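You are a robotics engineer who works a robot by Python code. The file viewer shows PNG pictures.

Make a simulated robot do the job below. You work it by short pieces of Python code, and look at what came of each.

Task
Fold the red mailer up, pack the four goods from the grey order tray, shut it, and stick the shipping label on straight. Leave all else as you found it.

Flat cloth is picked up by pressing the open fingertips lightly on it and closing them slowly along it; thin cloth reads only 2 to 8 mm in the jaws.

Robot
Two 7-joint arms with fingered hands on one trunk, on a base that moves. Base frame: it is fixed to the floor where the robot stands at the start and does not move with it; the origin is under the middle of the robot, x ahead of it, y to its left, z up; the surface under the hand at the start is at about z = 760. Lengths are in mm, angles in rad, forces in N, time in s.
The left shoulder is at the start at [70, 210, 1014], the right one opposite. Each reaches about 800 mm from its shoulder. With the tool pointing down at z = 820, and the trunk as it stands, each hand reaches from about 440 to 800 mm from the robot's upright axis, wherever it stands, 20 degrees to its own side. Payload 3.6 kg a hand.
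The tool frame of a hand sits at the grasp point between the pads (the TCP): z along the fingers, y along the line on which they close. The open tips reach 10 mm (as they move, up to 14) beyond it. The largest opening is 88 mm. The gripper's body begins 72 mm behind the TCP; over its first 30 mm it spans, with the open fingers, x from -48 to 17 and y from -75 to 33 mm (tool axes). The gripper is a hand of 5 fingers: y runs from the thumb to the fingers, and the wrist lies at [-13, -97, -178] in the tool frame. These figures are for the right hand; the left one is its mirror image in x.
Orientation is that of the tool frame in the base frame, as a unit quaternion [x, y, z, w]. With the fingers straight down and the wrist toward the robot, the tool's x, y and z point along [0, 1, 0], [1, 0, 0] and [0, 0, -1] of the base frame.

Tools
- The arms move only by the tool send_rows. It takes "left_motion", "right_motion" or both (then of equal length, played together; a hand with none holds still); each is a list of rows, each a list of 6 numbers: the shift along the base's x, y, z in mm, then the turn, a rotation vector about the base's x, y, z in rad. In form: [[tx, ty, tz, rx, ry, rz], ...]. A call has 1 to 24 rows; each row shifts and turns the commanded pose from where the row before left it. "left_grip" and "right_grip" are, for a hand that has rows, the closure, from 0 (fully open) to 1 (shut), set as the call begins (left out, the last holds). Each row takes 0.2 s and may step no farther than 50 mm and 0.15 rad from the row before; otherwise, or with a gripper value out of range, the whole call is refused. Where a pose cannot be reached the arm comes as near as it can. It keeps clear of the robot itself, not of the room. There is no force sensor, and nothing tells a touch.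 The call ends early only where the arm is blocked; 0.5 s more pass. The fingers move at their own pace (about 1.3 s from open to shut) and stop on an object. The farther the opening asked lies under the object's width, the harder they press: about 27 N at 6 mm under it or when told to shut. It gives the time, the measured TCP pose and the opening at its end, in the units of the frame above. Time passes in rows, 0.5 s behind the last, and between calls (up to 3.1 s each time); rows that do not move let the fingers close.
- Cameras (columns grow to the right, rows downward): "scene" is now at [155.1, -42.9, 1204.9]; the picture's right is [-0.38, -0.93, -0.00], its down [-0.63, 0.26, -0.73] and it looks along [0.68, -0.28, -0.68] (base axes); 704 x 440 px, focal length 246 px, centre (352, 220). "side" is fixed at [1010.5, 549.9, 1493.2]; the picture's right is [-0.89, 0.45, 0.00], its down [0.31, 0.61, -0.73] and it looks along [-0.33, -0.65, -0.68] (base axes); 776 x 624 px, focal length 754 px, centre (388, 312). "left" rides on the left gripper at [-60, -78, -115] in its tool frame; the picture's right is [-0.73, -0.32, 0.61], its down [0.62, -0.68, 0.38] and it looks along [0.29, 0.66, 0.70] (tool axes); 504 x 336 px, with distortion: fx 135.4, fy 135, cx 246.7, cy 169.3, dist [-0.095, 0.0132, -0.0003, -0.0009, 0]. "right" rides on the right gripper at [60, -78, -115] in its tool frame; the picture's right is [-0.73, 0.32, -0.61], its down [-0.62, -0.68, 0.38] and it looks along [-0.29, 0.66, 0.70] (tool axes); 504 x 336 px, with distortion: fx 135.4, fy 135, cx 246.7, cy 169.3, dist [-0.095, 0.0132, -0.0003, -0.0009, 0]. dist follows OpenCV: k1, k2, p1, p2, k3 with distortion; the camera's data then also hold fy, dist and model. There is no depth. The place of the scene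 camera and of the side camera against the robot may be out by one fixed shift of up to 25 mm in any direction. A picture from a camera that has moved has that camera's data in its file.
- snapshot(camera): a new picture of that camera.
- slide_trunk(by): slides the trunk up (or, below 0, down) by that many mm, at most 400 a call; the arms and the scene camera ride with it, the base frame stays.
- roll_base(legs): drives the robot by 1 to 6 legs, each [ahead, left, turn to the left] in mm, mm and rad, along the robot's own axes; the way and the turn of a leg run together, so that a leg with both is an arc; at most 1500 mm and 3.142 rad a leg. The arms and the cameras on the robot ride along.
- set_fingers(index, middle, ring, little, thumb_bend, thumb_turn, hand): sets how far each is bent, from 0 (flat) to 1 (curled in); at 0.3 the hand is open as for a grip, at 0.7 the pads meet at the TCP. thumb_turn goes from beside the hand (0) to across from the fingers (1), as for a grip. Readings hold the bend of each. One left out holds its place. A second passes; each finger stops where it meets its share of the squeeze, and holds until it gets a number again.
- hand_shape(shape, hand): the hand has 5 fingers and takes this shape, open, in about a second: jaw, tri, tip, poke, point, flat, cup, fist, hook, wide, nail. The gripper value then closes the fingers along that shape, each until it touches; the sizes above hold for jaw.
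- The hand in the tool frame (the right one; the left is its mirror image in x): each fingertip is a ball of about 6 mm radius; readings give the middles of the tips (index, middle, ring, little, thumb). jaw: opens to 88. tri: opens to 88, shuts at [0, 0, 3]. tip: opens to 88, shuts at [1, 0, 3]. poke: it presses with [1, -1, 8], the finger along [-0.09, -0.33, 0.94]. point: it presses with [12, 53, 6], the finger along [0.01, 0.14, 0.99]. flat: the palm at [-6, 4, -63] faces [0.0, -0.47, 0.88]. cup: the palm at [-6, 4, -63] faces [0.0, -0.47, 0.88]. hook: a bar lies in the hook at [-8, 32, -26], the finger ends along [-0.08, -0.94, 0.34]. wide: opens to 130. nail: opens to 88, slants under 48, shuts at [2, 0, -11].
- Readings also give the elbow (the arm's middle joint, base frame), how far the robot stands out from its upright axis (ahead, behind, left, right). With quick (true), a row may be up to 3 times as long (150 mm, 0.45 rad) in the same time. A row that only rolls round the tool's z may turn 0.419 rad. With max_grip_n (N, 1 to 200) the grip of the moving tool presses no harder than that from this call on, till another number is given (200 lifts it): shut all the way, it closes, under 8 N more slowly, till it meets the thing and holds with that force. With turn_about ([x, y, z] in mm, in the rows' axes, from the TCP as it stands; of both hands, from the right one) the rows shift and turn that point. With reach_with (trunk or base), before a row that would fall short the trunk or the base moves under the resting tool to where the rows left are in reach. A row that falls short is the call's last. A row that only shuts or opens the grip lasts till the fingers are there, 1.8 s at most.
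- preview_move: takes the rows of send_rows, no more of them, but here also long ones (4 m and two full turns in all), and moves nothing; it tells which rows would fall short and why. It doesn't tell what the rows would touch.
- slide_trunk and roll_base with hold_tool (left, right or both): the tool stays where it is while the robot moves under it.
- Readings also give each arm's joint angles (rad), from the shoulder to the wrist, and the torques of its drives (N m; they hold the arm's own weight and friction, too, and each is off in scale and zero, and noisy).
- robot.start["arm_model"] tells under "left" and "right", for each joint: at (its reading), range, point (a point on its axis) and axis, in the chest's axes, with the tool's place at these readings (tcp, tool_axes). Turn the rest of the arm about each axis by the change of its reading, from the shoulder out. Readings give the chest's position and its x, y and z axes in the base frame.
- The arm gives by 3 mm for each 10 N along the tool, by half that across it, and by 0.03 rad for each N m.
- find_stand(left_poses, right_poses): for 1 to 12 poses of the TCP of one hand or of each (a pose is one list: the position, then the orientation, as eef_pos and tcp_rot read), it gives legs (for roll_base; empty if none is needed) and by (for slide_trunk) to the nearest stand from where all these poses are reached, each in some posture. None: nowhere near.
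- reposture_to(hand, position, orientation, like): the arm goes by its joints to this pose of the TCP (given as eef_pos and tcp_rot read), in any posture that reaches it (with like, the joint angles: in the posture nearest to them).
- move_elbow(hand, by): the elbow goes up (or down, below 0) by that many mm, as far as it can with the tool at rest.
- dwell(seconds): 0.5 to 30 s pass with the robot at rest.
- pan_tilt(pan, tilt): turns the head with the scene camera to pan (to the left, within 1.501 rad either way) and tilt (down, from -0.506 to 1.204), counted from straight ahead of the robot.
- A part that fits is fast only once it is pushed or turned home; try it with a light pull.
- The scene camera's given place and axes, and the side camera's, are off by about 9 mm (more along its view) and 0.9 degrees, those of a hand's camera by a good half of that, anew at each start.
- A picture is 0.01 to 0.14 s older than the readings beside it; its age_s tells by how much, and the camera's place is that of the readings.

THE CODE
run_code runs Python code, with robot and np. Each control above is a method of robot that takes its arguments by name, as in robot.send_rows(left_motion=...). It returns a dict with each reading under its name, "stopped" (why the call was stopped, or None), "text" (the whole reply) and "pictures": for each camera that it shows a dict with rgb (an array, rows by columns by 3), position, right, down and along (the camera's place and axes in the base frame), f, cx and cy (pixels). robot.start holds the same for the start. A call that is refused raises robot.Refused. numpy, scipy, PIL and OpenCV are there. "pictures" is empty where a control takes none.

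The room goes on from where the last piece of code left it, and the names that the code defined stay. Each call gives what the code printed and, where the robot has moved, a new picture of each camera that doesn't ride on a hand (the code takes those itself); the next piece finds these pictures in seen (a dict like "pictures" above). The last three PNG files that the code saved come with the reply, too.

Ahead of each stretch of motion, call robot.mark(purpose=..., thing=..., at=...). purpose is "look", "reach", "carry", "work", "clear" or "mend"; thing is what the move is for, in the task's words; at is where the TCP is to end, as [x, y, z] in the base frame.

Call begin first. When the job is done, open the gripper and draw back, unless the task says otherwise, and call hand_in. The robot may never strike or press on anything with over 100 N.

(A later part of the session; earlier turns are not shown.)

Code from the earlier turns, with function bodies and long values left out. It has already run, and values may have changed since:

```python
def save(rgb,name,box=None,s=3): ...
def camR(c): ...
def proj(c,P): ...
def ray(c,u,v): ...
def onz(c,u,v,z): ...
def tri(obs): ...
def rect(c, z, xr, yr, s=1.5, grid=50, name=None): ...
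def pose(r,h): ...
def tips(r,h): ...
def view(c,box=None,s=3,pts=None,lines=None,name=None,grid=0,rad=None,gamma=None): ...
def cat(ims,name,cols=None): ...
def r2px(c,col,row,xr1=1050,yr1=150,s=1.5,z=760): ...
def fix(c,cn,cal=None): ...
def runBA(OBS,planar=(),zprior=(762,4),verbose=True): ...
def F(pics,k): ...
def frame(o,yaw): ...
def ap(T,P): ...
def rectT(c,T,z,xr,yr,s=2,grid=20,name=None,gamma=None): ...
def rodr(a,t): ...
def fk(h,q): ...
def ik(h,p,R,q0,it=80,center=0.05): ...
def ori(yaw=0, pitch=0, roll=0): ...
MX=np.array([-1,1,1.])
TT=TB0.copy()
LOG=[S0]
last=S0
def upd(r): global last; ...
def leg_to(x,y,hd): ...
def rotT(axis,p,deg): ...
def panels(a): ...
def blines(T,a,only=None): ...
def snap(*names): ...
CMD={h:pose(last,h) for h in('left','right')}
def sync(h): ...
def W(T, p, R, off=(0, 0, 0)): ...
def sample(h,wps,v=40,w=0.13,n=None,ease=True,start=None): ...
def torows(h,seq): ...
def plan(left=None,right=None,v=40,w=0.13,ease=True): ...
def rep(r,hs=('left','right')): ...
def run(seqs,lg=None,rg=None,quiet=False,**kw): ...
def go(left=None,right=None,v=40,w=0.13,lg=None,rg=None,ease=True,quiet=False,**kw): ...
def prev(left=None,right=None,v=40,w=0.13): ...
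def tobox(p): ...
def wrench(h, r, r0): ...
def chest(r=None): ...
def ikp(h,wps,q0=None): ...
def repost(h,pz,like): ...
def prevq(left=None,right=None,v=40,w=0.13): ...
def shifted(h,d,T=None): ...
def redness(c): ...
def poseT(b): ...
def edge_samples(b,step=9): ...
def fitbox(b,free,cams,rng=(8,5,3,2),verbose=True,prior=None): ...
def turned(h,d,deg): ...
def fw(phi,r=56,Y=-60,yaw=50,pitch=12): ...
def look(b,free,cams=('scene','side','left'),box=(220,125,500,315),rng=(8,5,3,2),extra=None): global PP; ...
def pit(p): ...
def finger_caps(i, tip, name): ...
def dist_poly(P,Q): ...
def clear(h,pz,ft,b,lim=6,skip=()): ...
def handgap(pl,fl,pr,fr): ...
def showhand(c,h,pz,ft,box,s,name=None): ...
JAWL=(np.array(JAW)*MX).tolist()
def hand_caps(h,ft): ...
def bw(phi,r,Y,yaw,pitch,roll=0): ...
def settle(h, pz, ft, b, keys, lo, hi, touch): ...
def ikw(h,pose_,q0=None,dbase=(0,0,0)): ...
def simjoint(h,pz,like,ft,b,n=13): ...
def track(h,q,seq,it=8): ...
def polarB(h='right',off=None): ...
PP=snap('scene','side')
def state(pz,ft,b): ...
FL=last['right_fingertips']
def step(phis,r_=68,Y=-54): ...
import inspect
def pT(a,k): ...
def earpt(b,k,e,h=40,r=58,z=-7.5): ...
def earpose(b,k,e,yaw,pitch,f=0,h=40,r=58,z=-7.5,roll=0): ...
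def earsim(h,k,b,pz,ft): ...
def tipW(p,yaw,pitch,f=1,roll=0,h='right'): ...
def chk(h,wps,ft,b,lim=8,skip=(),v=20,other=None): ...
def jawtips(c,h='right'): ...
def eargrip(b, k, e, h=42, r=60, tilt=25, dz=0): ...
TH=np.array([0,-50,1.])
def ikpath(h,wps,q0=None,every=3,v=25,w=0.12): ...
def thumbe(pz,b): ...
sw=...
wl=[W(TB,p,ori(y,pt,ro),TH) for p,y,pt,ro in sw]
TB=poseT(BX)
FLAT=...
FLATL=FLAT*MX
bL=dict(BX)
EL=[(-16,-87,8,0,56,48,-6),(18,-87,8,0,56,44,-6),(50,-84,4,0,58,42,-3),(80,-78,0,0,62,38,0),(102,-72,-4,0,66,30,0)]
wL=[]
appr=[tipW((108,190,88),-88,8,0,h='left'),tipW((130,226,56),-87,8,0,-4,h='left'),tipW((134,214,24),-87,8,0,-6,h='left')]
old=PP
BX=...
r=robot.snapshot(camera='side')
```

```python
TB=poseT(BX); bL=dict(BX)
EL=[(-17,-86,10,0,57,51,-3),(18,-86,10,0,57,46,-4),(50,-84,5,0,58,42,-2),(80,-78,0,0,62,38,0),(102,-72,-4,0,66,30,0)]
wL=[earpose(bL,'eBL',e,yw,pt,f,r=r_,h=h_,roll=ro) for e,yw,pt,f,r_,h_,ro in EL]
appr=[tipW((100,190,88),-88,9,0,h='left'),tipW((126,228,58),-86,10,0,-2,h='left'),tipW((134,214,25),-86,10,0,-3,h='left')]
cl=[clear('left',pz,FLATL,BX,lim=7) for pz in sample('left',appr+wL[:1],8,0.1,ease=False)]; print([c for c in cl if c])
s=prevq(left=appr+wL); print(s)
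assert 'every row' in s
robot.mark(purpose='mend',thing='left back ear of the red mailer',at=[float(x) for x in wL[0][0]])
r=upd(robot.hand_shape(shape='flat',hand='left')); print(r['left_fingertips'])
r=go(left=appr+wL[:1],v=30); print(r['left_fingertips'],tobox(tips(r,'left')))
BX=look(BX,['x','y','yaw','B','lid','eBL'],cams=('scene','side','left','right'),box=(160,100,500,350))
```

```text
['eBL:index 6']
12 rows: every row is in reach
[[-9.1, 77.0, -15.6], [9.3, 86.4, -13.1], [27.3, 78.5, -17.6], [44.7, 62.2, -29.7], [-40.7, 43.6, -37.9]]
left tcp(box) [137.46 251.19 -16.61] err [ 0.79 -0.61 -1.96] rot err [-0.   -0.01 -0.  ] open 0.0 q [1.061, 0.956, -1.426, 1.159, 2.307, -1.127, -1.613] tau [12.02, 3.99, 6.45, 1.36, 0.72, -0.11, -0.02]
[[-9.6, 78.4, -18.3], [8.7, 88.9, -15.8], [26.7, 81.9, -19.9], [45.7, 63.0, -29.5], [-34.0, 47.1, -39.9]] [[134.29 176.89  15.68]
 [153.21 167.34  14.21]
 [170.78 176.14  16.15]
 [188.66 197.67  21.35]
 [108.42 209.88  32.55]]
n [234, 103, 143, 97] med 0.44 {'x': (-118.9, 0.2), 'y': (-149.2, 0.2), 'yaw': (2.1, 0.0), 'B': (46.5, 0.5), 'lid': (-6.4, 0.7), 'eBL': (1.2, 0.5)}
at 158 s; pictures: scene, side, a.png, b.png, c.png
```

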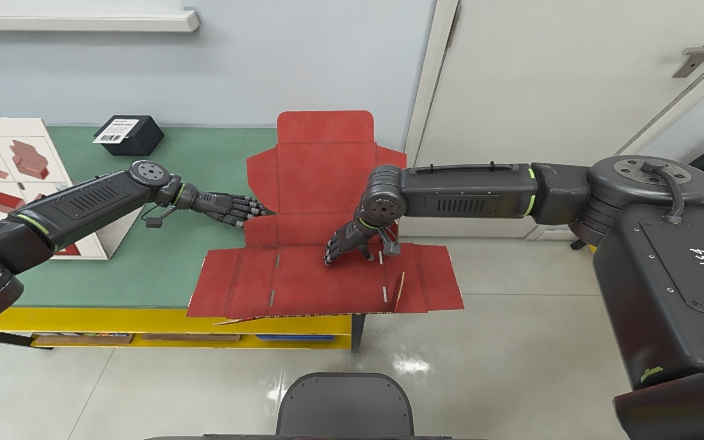

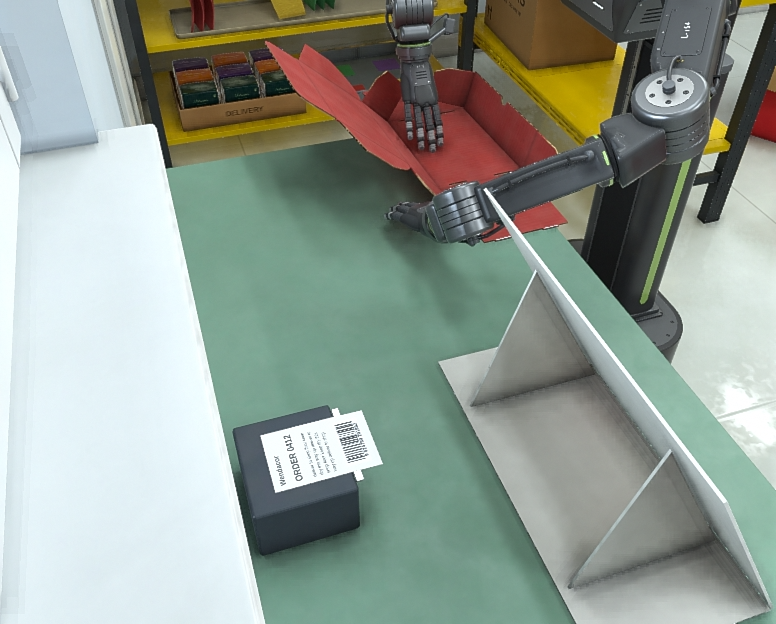

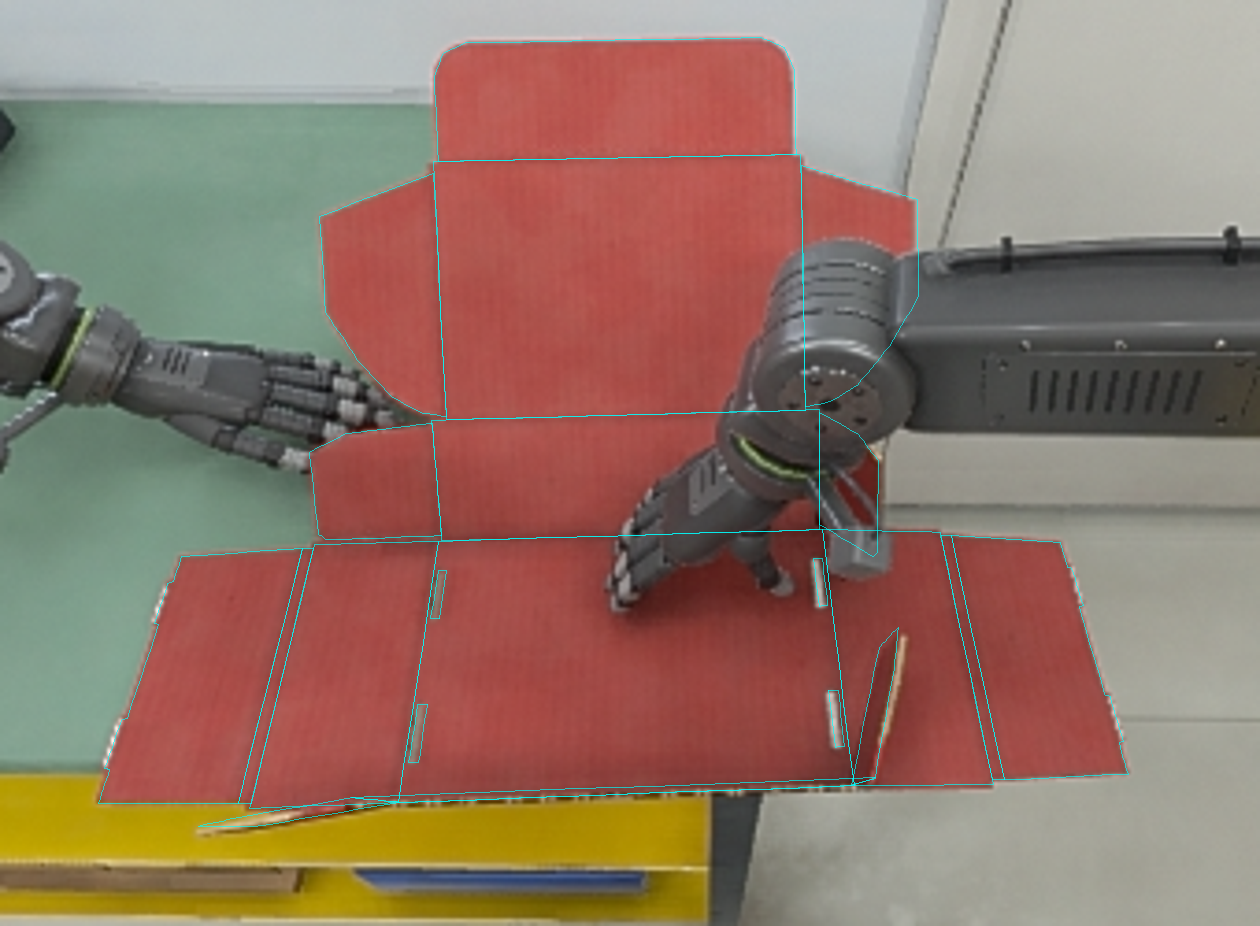

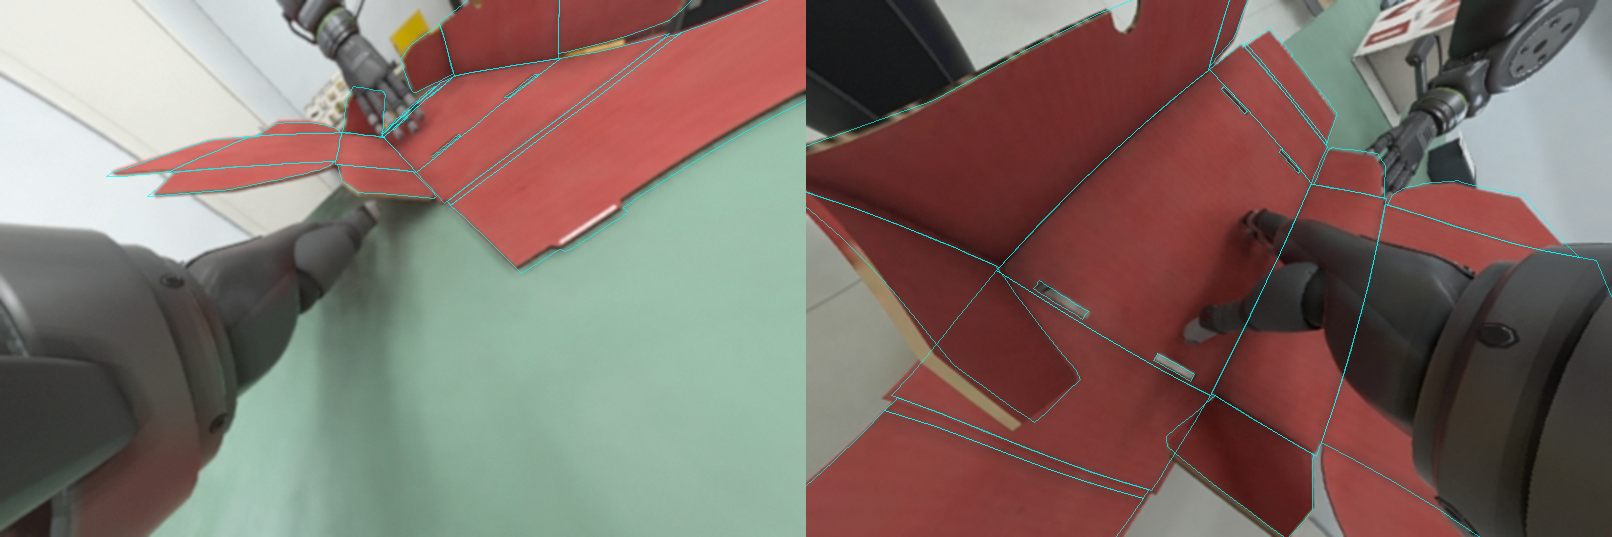

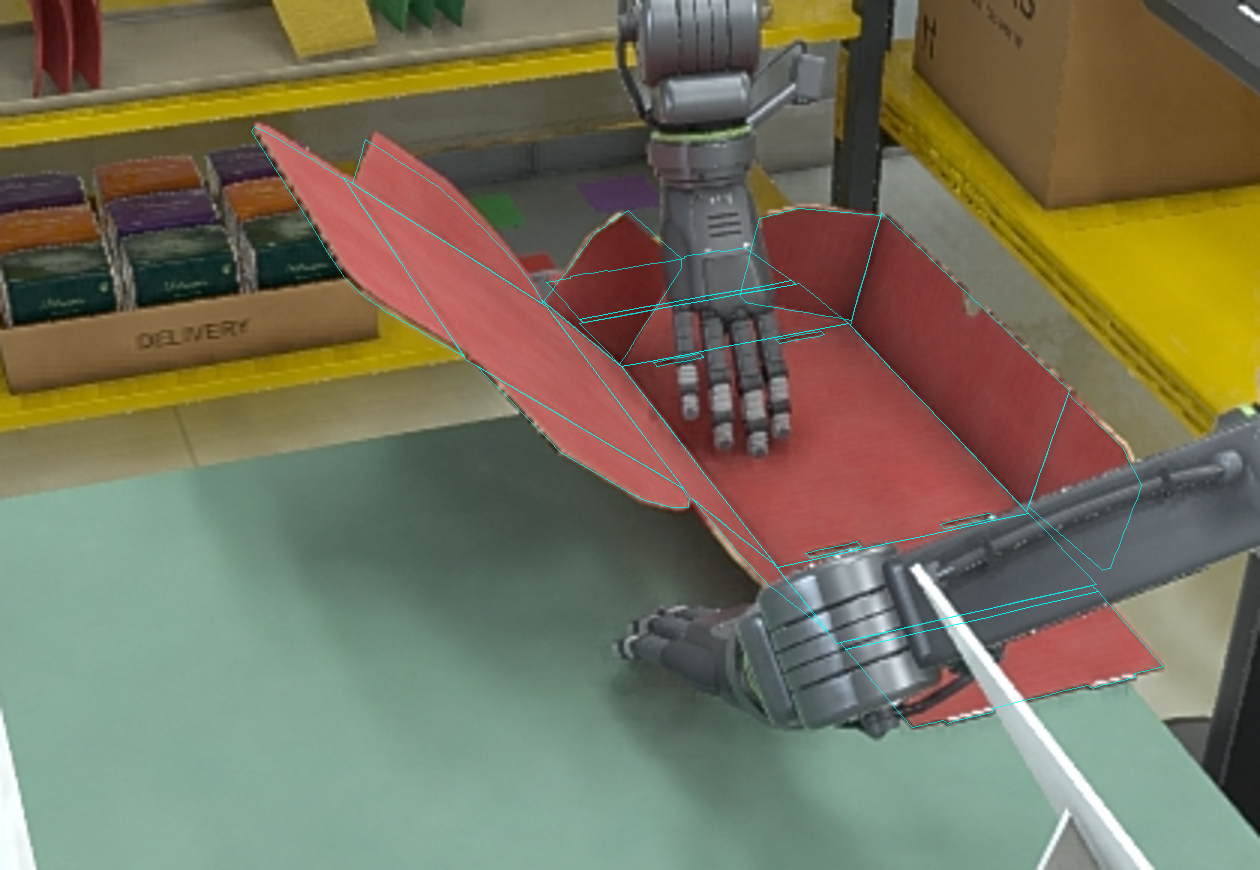

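```python
BX=look(BX,['x','y','yaw','B','lid','eBL','oR','F'],cams=('scene','side','left','right'),box=(160,100,500,350))
TB=poseT(BX)
for r in LOG[-5:]: print(r['clock'],r['right_eef_pos'],r['right_bend'],r['right_fingertips'],r['right_joint torques'])
view(F(PP,'side'),(370,90,470,170),10,name='c.png',gamma=.85)
```

```text
n [227, 102, 142, 100] med 0.46 {'x': (-118.9, 0.2), 'y': (-149.2, 0.3), 'yaw': (2.1, 0.1), 'B': (46.5, 0.5), 'lid': (-6.5, 0.7), 'eBL': (1.1, 0.5), 'oR': (-5.9, 0.3), 'F': (78.3, 0.3)}
147.9 [291.1, -732.7, 810.6] [0.01, 0.01, 0.0, 0.0, 0.05, 1.0] [[10.3, 80.0, -19.4], [-8.5, 89.5, -16.0], [-26.9, 81.5, -21.9], [-44.5, 63.9, -31.3], [1.6, -15.8, 2.4]] [9.15, 2.2, 4.23, 1.38, 0.13, 0.22, 0.07]
152.2 [350.2, -605.7, 784.6] [0.01, 0.0, 0.0, 0.0, 0.05, 1.0] [[10.3, 80.0, -19.4], [-9.0, 89.1, -17.2], [-26.9, 81.5, -21.9], [-44.5, 63.9, -31.3], [2.9, -15.2, 3.5]] [11.09, 1.46, 4.17, 0.4, 0.12, 0.08, 0.05]
154.5 [351.1, -603.8, 784.2] [0.01, 0.0, 0.0, 0.0, 0.08, 1.0] [[10.3, 80.0, -19.4], [-8.4, 88.6, -17.1], [-26.9, 81.5, -21.9], [-44.5, 63.9, -31.3], [2.9, -15.2, 3.5]] [10.28, 3.12, 4.04, -0.1, -0.22, -0.23, 0.09]
155.6 [350.4, -603.8, 782.2] [0.01, 0.0, 0.0, 0.0, 0.06, 1.0] [[10.3, 80.0, -19.4], [-2.8, 92.7, -20.8], [-26.9, 81.5, -21.9], [-44.5, 63.9, -31.3], [2.1, -16.3, 3.4]] [11.78, 1.62, 4.98, 0.28, 0.01, 0.17, 0.03]
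158.3 [351.1, -604.2, 784.5] [0.01, 0.01, 0.0, 0.0, 0.05, 1.0] [[10.3, 80.0, -19.4], [-6.9, 87.7, -15.6], [-26.9, 81.5, -21.9], [-44.5, 63.9, -31.3], [2.8, -14.9, 3.4]] [10.55, 1.92, 4.3, -0.08, -0.15, -0.03, 0.09]
at 158 s; pictures: a.png, b.png, c.png
```

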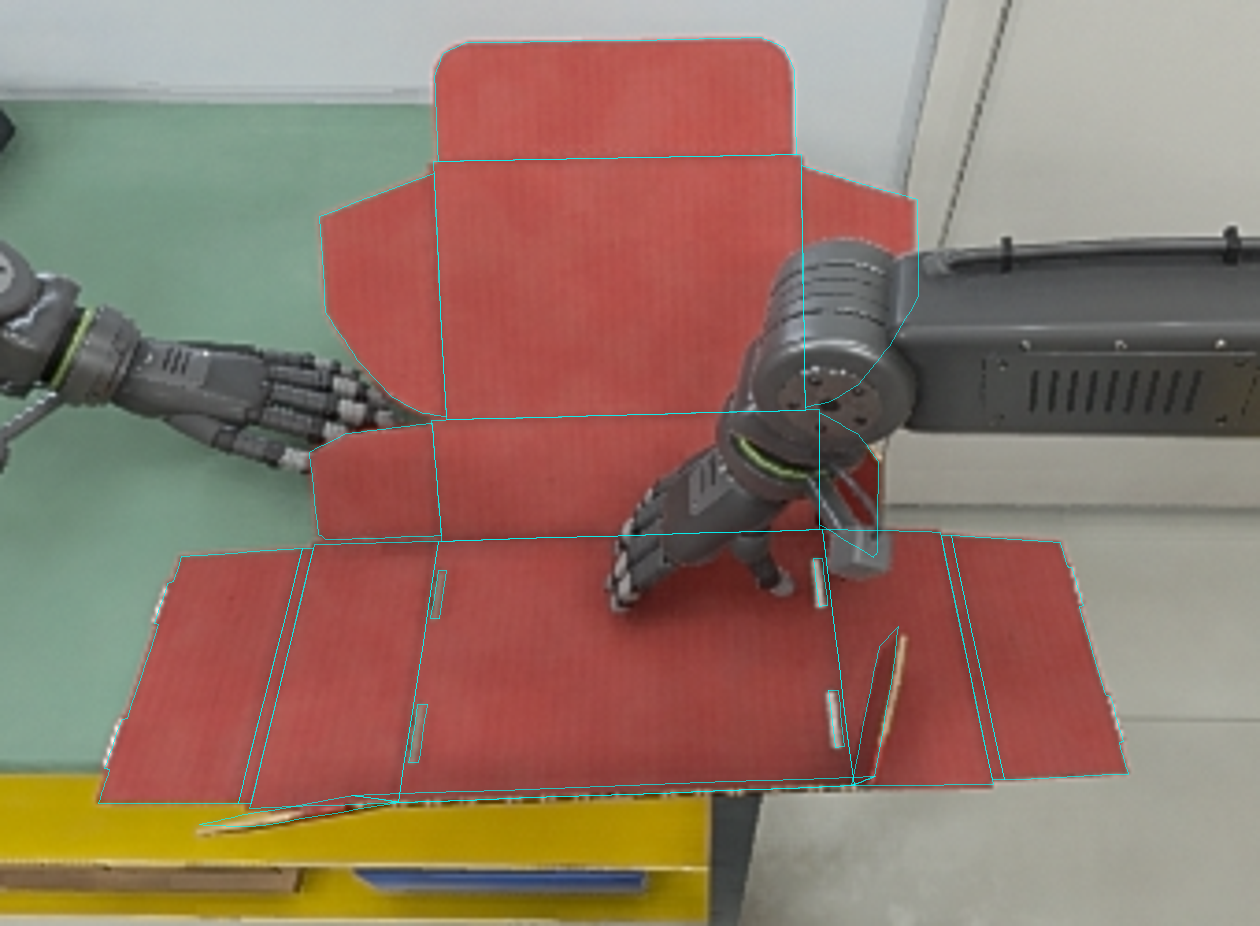

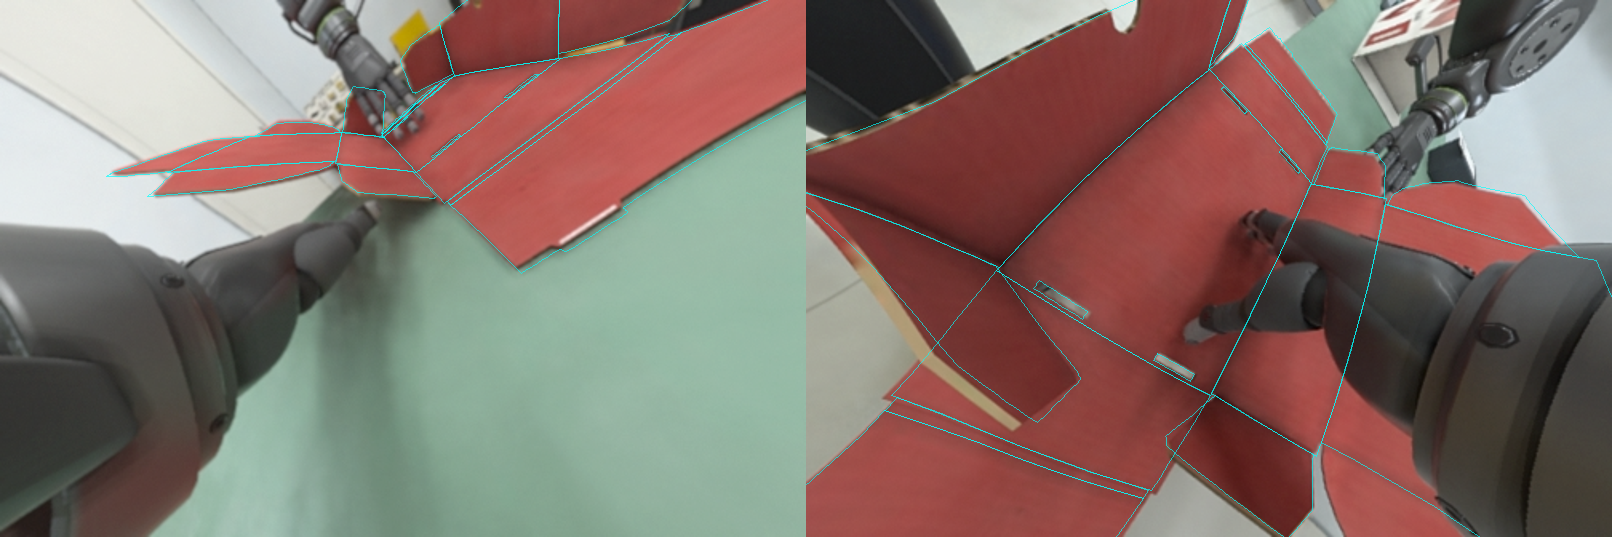

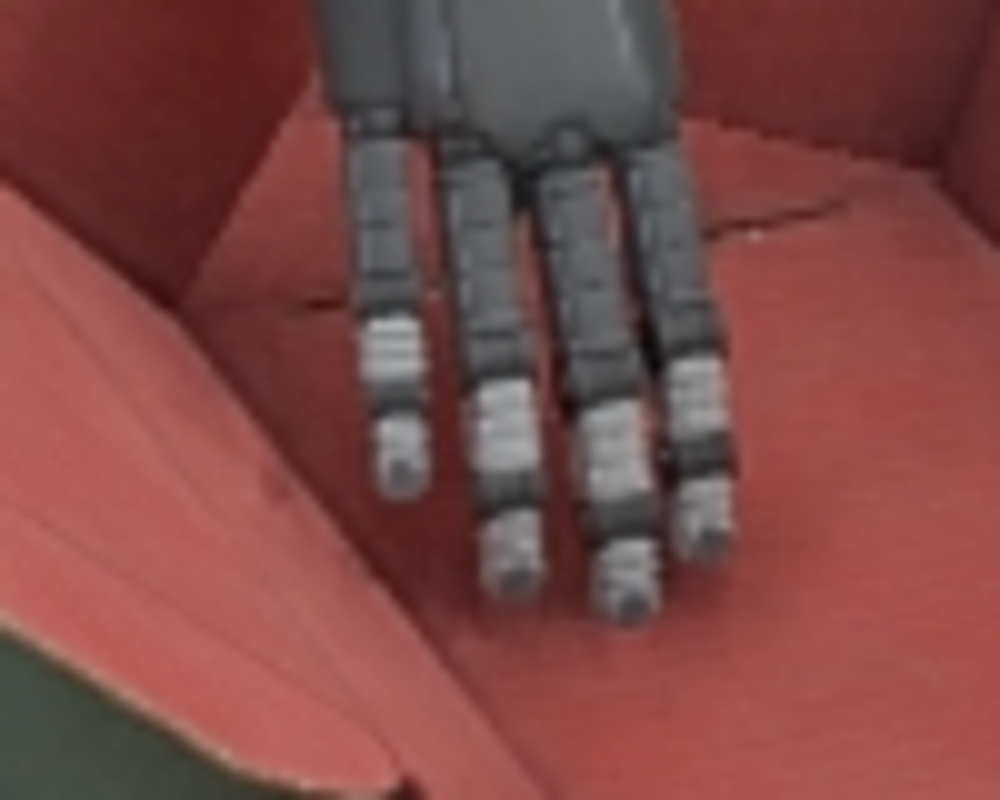

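```python
FLATL=np.array(last['left_fingertips']); bL=dict(BX,B=48)
def earposeL(b,e,yaw,pitch,f,r,h,roll,k='eBL',z=-7.5): return W(TB,earpt(b,k,e,h,r,z),ori(yaw,pitch,roll),FLATL[f])
EL=[(-10,-86,10,0,64,48,-3),(18,-86,10,0,64,46,-4),(50,-84,5,0,62,42,-2),(80,-78,0,0,64,38,0),(100,-72,-4,0,68,28,0),(113,-68,-6,0,68,18,0)]
wL=[earposeL(bL,*x) for x in EL]
bk=[earposeL(bL,88,-72,-6,0,66,14,0),earposeL(bL,60,-78,-4,0,66,24,0)]
for pz in wL+bk:
    s=earsim('left','eBL',bL,pz,FLATL); N,P,Rr=hand_caps('left',FLATL); m=N=='thumb'
    dth=(dist_poly(tobox(pz[0]+P@pz[1].T)[m],panels(dict(bL,eBL=s[0]))['eBL'])-Rr[m]-1).min()
    print(s,'thumb',round(dth),np.round(tobox(pz[0])),clear('left',pz,FLATL,dict(bL,eBL=s[0]),lim=12,skip=('eBL',)),handgap(pz,FLATL,CMD['right'],FL))
print(np.round(tobox(CMD['left'][0])),np.round(tobox(CMD['right'][0])))
bL2=dict(BX,B=45,eBL=66)
over=[tipW((58,172,95),-84,-2,h='left'),tipW((62,150,125),-88,0,h='left'),W(TB,(62,138,128),ori(-90,0,0))]
chk2=[clear('left',pz,FLATL,bL2,lim=12) for pz in sample('left',over,10,0.1,ease=False,start=bk[-1])]; print(chk2)
print(clear('left',over[-1],JAWL,bL2,lim=25))
Rup=[shifted('right',(0,0,40)),tipW((20,-25,108),90,-18),tipW((10,-150,112),90,-12)]
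chk('right',Rup,FL,BX,lim=12,other=lambda pz:handgap(over[-1],FLATL,pz,FL))
```

```text
(np.float64(0.0), np.str_('index'), 58, 82, -7) thumb 13 [130. 259.  -9.]  middle-ring 177
(np.float64(20.0), np.str_('index'), 53, 81, -7) thumb 20 [105. 261.  10.]  middle-ring 172
(np.float64(51.0), np.str_('index'), 42, 62, -7) thumb 23 [ 79. 246.  34.]  middle-ring 154
(np.float64(85.0), np.str_('middle'), 50, 46, -7) thumb 35 [ 54. 220.  51.]  middle-ring 132
(np.float64(108.0), np.str_('middle'), 39, 51, -7) thumb 45 [ 34. 197.  54.]  middle-middle 110
(np.float64(124.0), np.str_('middle'), 29, 52, -7) thumb 51 [ 24. 181.  47.]  middle-middle 93
(np.float64(93.0), np.str_('middle'), 25, 48, -7) thumb 36 [ 26. 212.  44.]  middle-middle 117
(np.float64(61.0), np.str_('index'), 24, 66, -7) thumb 27 [ 51. 242.  41.]  middle-middle 144
[154. 251. -15.] [ 34. -79.  21.]
['eBL:index 6', 'eBL:middle 5', 'eBL:middle 5', 'eBL:middle 8', '', '', '', '', '', '', '', '', '', '', '', '', '', '', '']

[ 34. -79.  41.]  middle-little 89
[ 34. -79.  61.]  middle-little 77
[ 27. -88.  77.]  middle-little 76
[ 21. -98.  93.]  middle-little 76
[  15. -108.  109.]  middle-ring 76
[  10. -121.  120.]  middle-ring 84
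[   8. -141.  119.]  middle-ring 102
[   7. -161.  118.]  middle-ring 121
[   5. -181.  117.]  middle-ring 140
[   4. -201.  116.]  middle-ring 159
[   2. -220.  115.]  middle-ring 178
[   1. -240.  115.]  middle-middle 198
at 158 s; pictures: none, as the robot has not moved
```

```python
s1=sample('left',wL,22,0.12,ease=False); s2=sample('left',bk,24,0.12,ease=False,start=s1[-1])
s3=sample('left',over,30,0.12,ease=False,start=s2[-1])
Rup2=Rup+[tipW((2,-235,100),90,-6)]
sr=sample('right',Rup2,40,0.12,ease=False); n=max(len(sr),len(s3)+1)
s3=sample('left',over,30,0.12,n=n-1,ease=False,start=s2[-1]); sr=sample('right',Rup2,40,0.12,n=n,ease=False)
SL=s1+[s1[-1]]+s2+s3; SR=[CMD['right']]*(len(SL)-n)+sr
print(len(SL),len(s1),len(s2),n)
pv=robot.preview_move(left_motion=torows('left',SL[:24]),right_motion=torows('right',SR[:24]))['text'].split('\n')[0]; print(pv)
assert 'every row' in pv and len(SL)<=24
robot.mark(purpose='work',thing='left back ear of the red mailer',at=[float(x) for x in over[-1][0]])
r=run({'left':SL,'right':SR})
BX=look(dict(BX,eBL=66),['x','y','yaw','B','lid','eBL','eBR','F','eFR'],cams=('scene','side','left','right'),box=(160,100,500,350))
```

```text
21 9 3 9
every row is in reach
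left tcp(box) [ 61.58 137.08 127.59] err [-0.42 -0.92 -0.41] rot err [-0.  0.  0.] open 80.6 q [1.358, 1.129, -1.45, 2.012, 1.892, -1.042, -0.773] tau [10.03, 1.73, 7.17, 0.62, 0.48, 0.33, -0.06]
right tcp(box) [  -6.72 -325.61   94.19] err [ 0.68 -0.6   1.12] rot err [-0.  0.  0.] open 83.9 q [1.349, 1.429, -1.543, 2.03, 1.95, -1.152, -1.152] tau [6.94, 4.11, 5.55, 0.08, 0.41, 0.18, 0.02]
n [4, 1, 0, 0] med 0.13 {'x': (-103.0, 6.2), 'y': (-140.6, 3.2), 'yaw': (0.3, 1.7), 'B': (50.0, 9.2), 'lid': (-4.5, 14.2), 'eBL': (66.0, 15.0), 'eBR': (73.3, 15.0), 'F': (78.3, 15.0), 'eFR': (72.8, 15.0)}
at 163 s; pictures: scene, side, a.png, b.png, c.png
```

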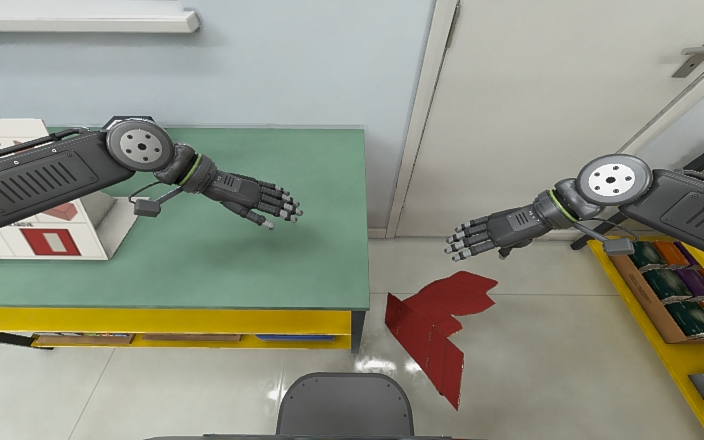

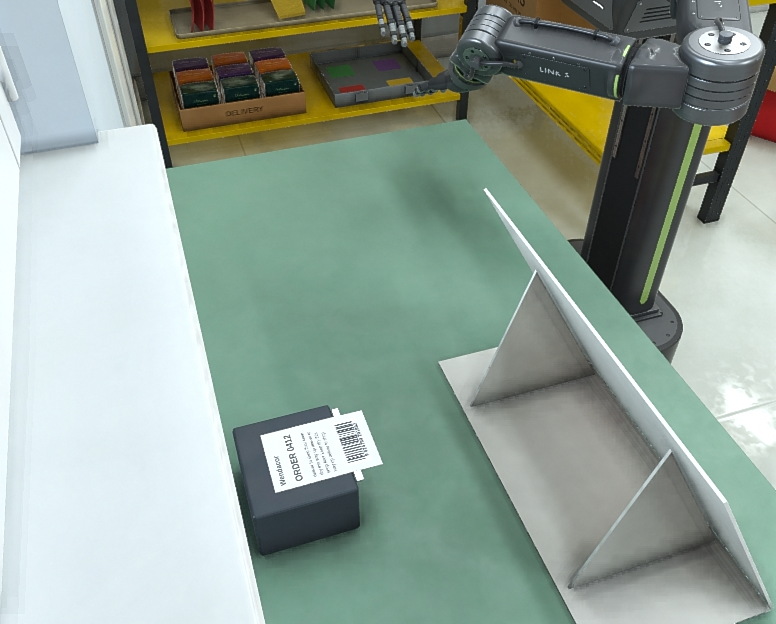

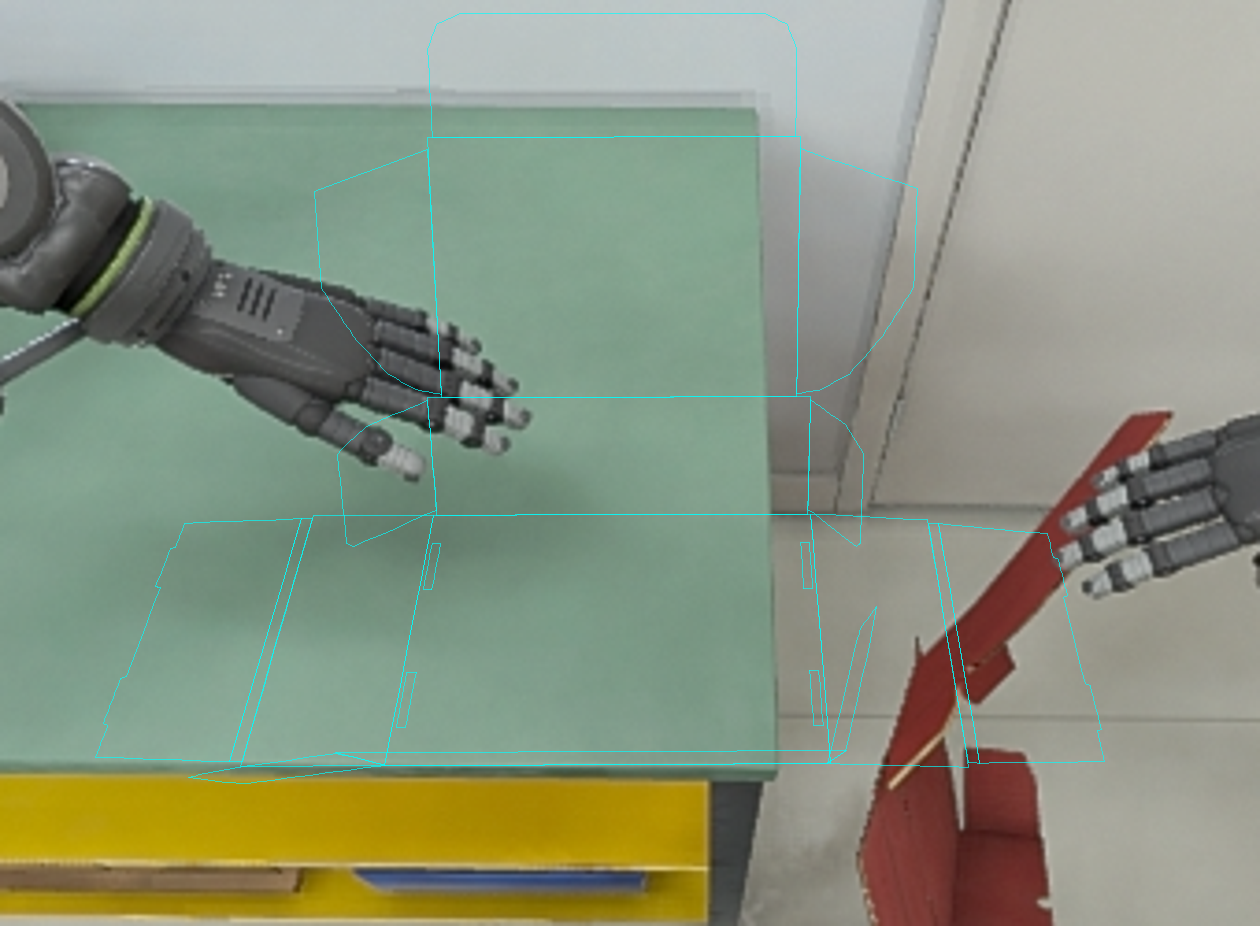

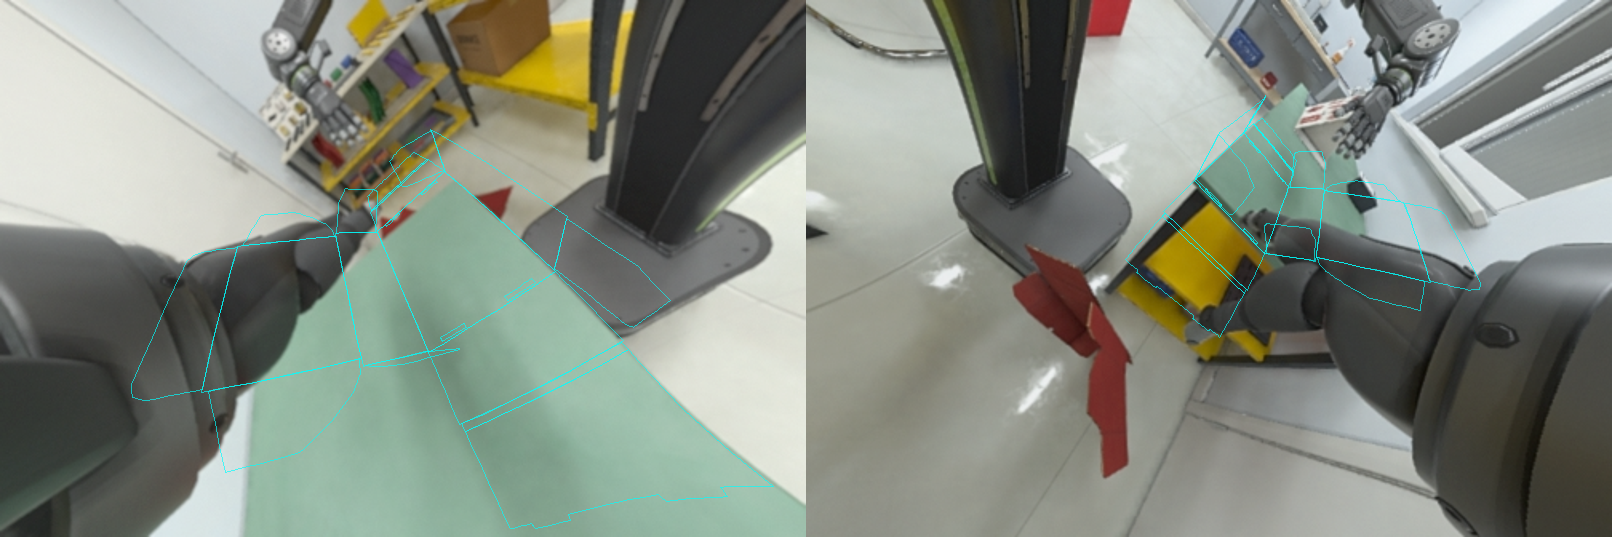

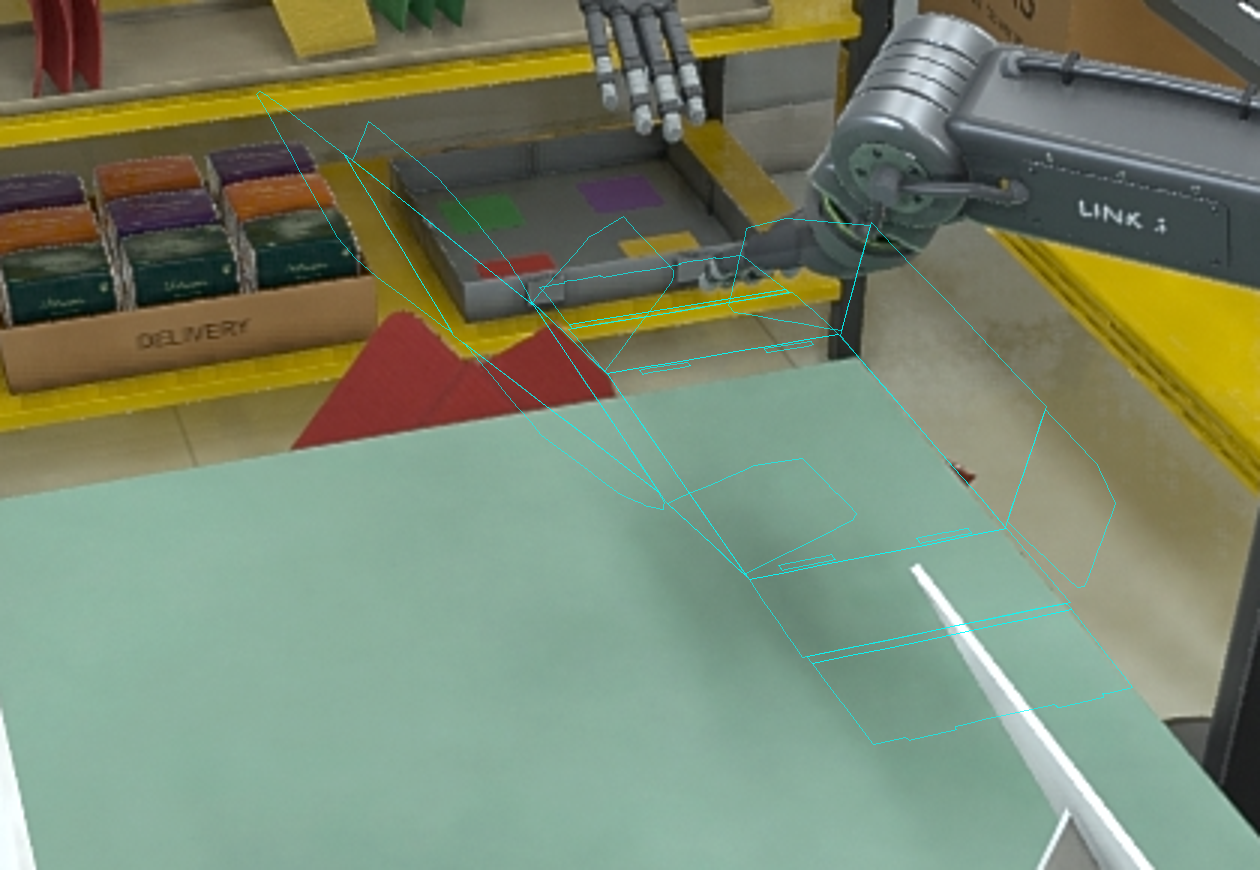

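```python
PP=snap('scene','side','left','right')
view(F(PP,'scene'),(300,220,560,440),4.5,name='a.png',gamma=.85)
cat([view(F(PP,'left'),None,1.6,gamma=.85),view(F(PP,'right'),None,1.6,gamma=.85)],'b.png')
view(F(PP,'scene'),None,1.8,name='c.png',gamma=.85)
```

```text
at 164 s; pictures: a.png, b.png, c.png
```

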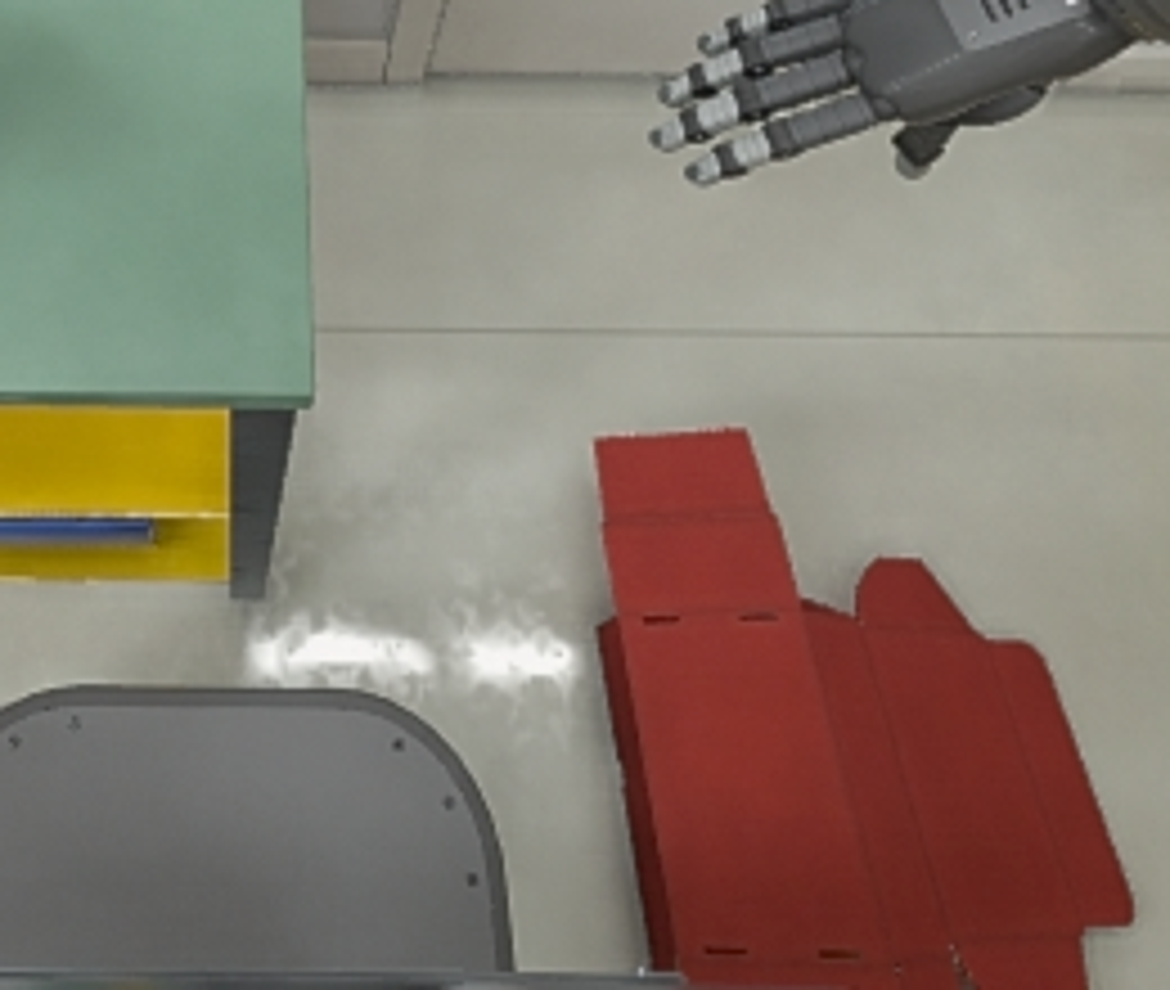

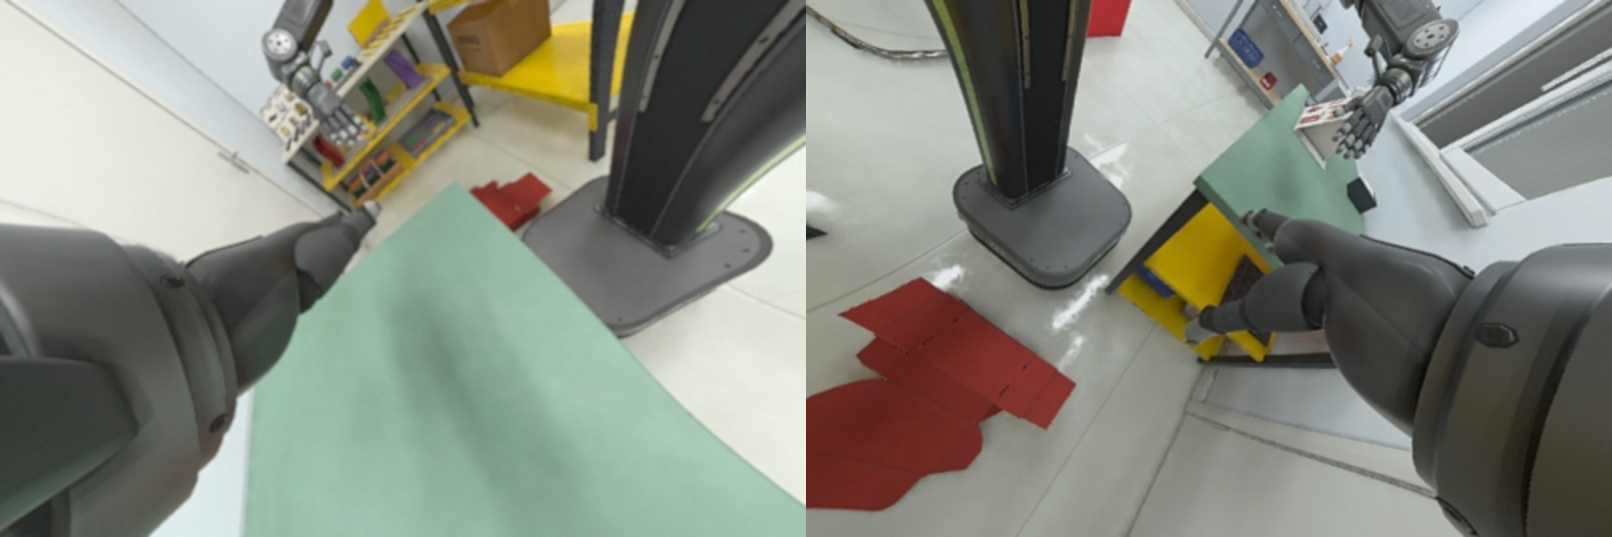

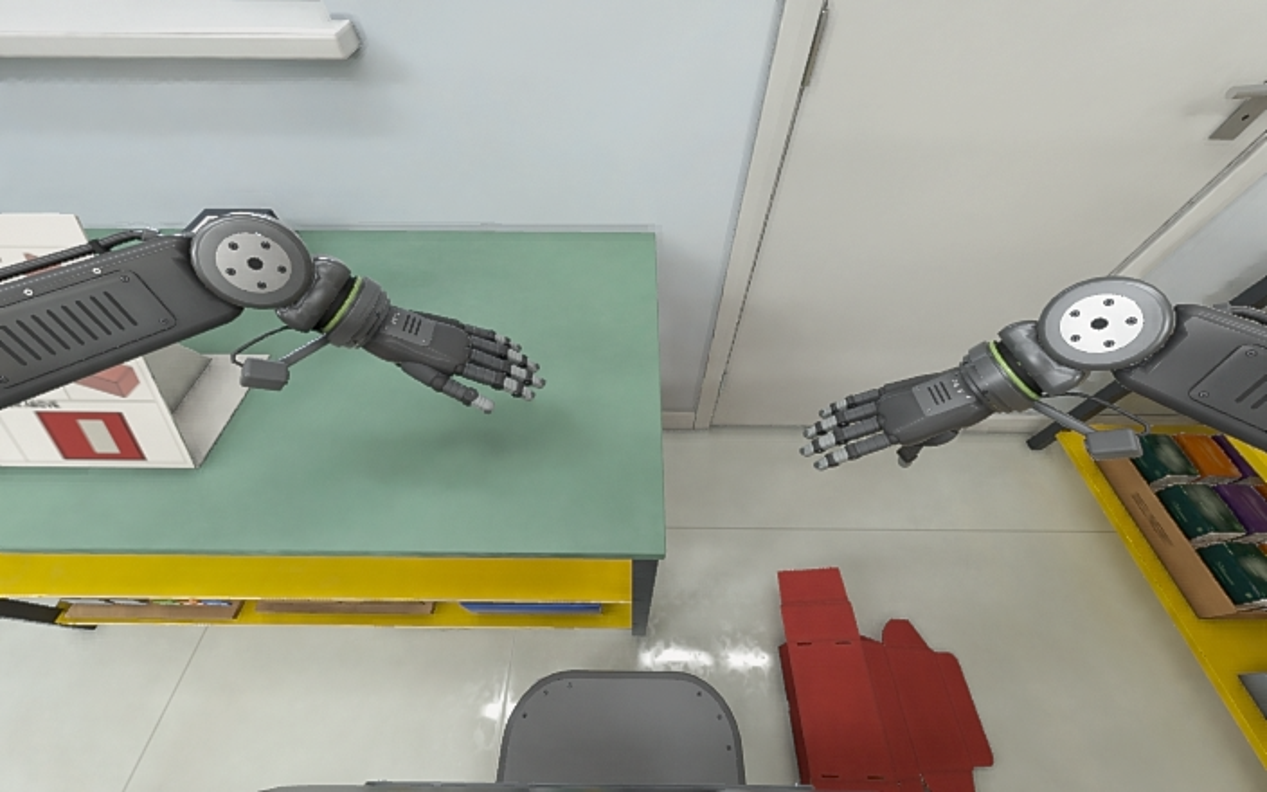

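```python
sc=F(PP,'scene'); rc=F(PP,'right'); lc=F(PP,'left')
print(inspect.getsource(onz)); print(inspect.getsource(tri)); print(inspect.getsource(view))
Ti=np.linalg.inv(TT)
S=lambda u,v:(300+u/4.5,220+v/4.5); Rr_=lambda u,v:((u-806)/1.6,v/1.6)
pairs={'tipFR':(S(595,438),Rr_(1076,384)),'tipBR':(S(746,428),Rr_(1046,430)),'slotFR':(S(660,620),Rr_(1028,368)),'slotBR':(S(759,616),Rr_(1004,392)),'slotFL':(S(726,950),Rr_(958,318)),'slotBL':(S(840,954),Rr_(912,346))}
def tri2(obs):
    Aa=np.zeros((3,3)); bb=np.zeros(3)
    for c,uv in obs:
        d=np.ravel(ray(c,uv)); d=d/np.linalg.norm(d); M=np.eye(3)-np.outer(d,d); Aa+=M; bb+=M@np.array(c['position'])
    return np.linalg.solve(Aa,bb)
for k,(a,b) in pairs.items(): 
    p=tri2([(sc,a),(rc,b)]); print(k,np.round(ap(Ti,p)),'z',round(p[2]),proj(sc,p)-a,proj(rc,p)-b)
```

```text
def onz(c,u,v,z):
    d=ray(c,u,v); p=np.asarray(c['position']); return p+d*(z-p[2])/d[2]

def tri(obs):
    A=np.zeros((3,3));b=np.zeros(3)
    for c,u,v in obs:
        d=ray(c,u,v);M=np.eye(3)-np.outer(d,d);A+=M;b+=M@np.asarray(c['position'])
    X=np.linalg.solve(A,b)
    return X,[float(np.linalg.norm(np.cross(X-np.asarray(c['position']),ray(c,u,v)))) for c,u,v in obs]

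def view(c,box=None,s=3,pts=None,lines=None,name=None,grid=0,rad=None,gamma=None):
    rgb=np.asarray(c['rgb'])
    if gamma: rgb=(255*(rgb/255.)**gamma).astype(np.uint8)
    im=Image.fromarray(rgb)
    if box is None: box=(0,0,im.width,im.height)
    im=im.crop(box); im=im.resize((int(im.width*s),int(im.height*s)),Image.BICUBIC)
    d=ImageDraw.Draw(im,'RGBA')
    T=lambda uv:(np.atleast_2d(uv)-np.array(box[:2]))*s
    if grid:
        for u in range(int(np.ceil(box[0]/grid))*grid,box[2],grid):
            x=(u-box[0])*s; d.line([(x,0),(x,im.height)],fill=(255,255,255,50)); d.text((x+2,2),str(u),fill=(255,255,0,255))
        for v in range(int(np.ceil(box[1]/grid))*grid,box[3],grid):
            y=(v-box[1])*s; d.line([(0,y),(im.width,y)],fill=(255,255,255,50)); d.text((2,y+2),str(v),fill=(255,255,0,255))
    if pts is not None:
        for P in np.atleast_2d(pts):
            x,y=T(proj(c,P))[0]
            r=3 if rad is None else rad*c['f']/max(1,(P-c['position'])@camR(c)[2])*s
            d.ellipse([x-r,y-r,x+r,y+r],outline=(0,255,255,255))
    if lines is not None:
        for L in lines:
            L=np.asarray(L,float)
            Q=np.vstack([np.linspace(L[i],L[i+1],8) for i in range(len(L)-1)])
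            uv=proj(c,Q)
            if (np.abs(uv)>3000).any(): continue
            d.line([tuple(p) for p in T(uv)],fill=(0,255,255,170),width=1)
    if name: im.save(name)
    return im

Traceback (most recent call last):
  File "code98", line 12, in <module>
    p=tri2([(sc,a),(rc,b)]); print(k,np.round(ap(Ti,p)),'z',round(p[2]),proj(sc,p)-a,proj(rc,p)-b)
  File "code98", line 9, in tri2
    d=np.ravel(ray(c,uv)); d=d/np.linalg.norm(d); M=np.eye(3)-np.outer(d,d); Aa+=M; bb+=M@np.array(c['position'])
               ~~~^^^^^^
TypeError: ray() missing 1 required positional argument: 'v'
at 164 s; pictures: none, as the robot has not moved
```

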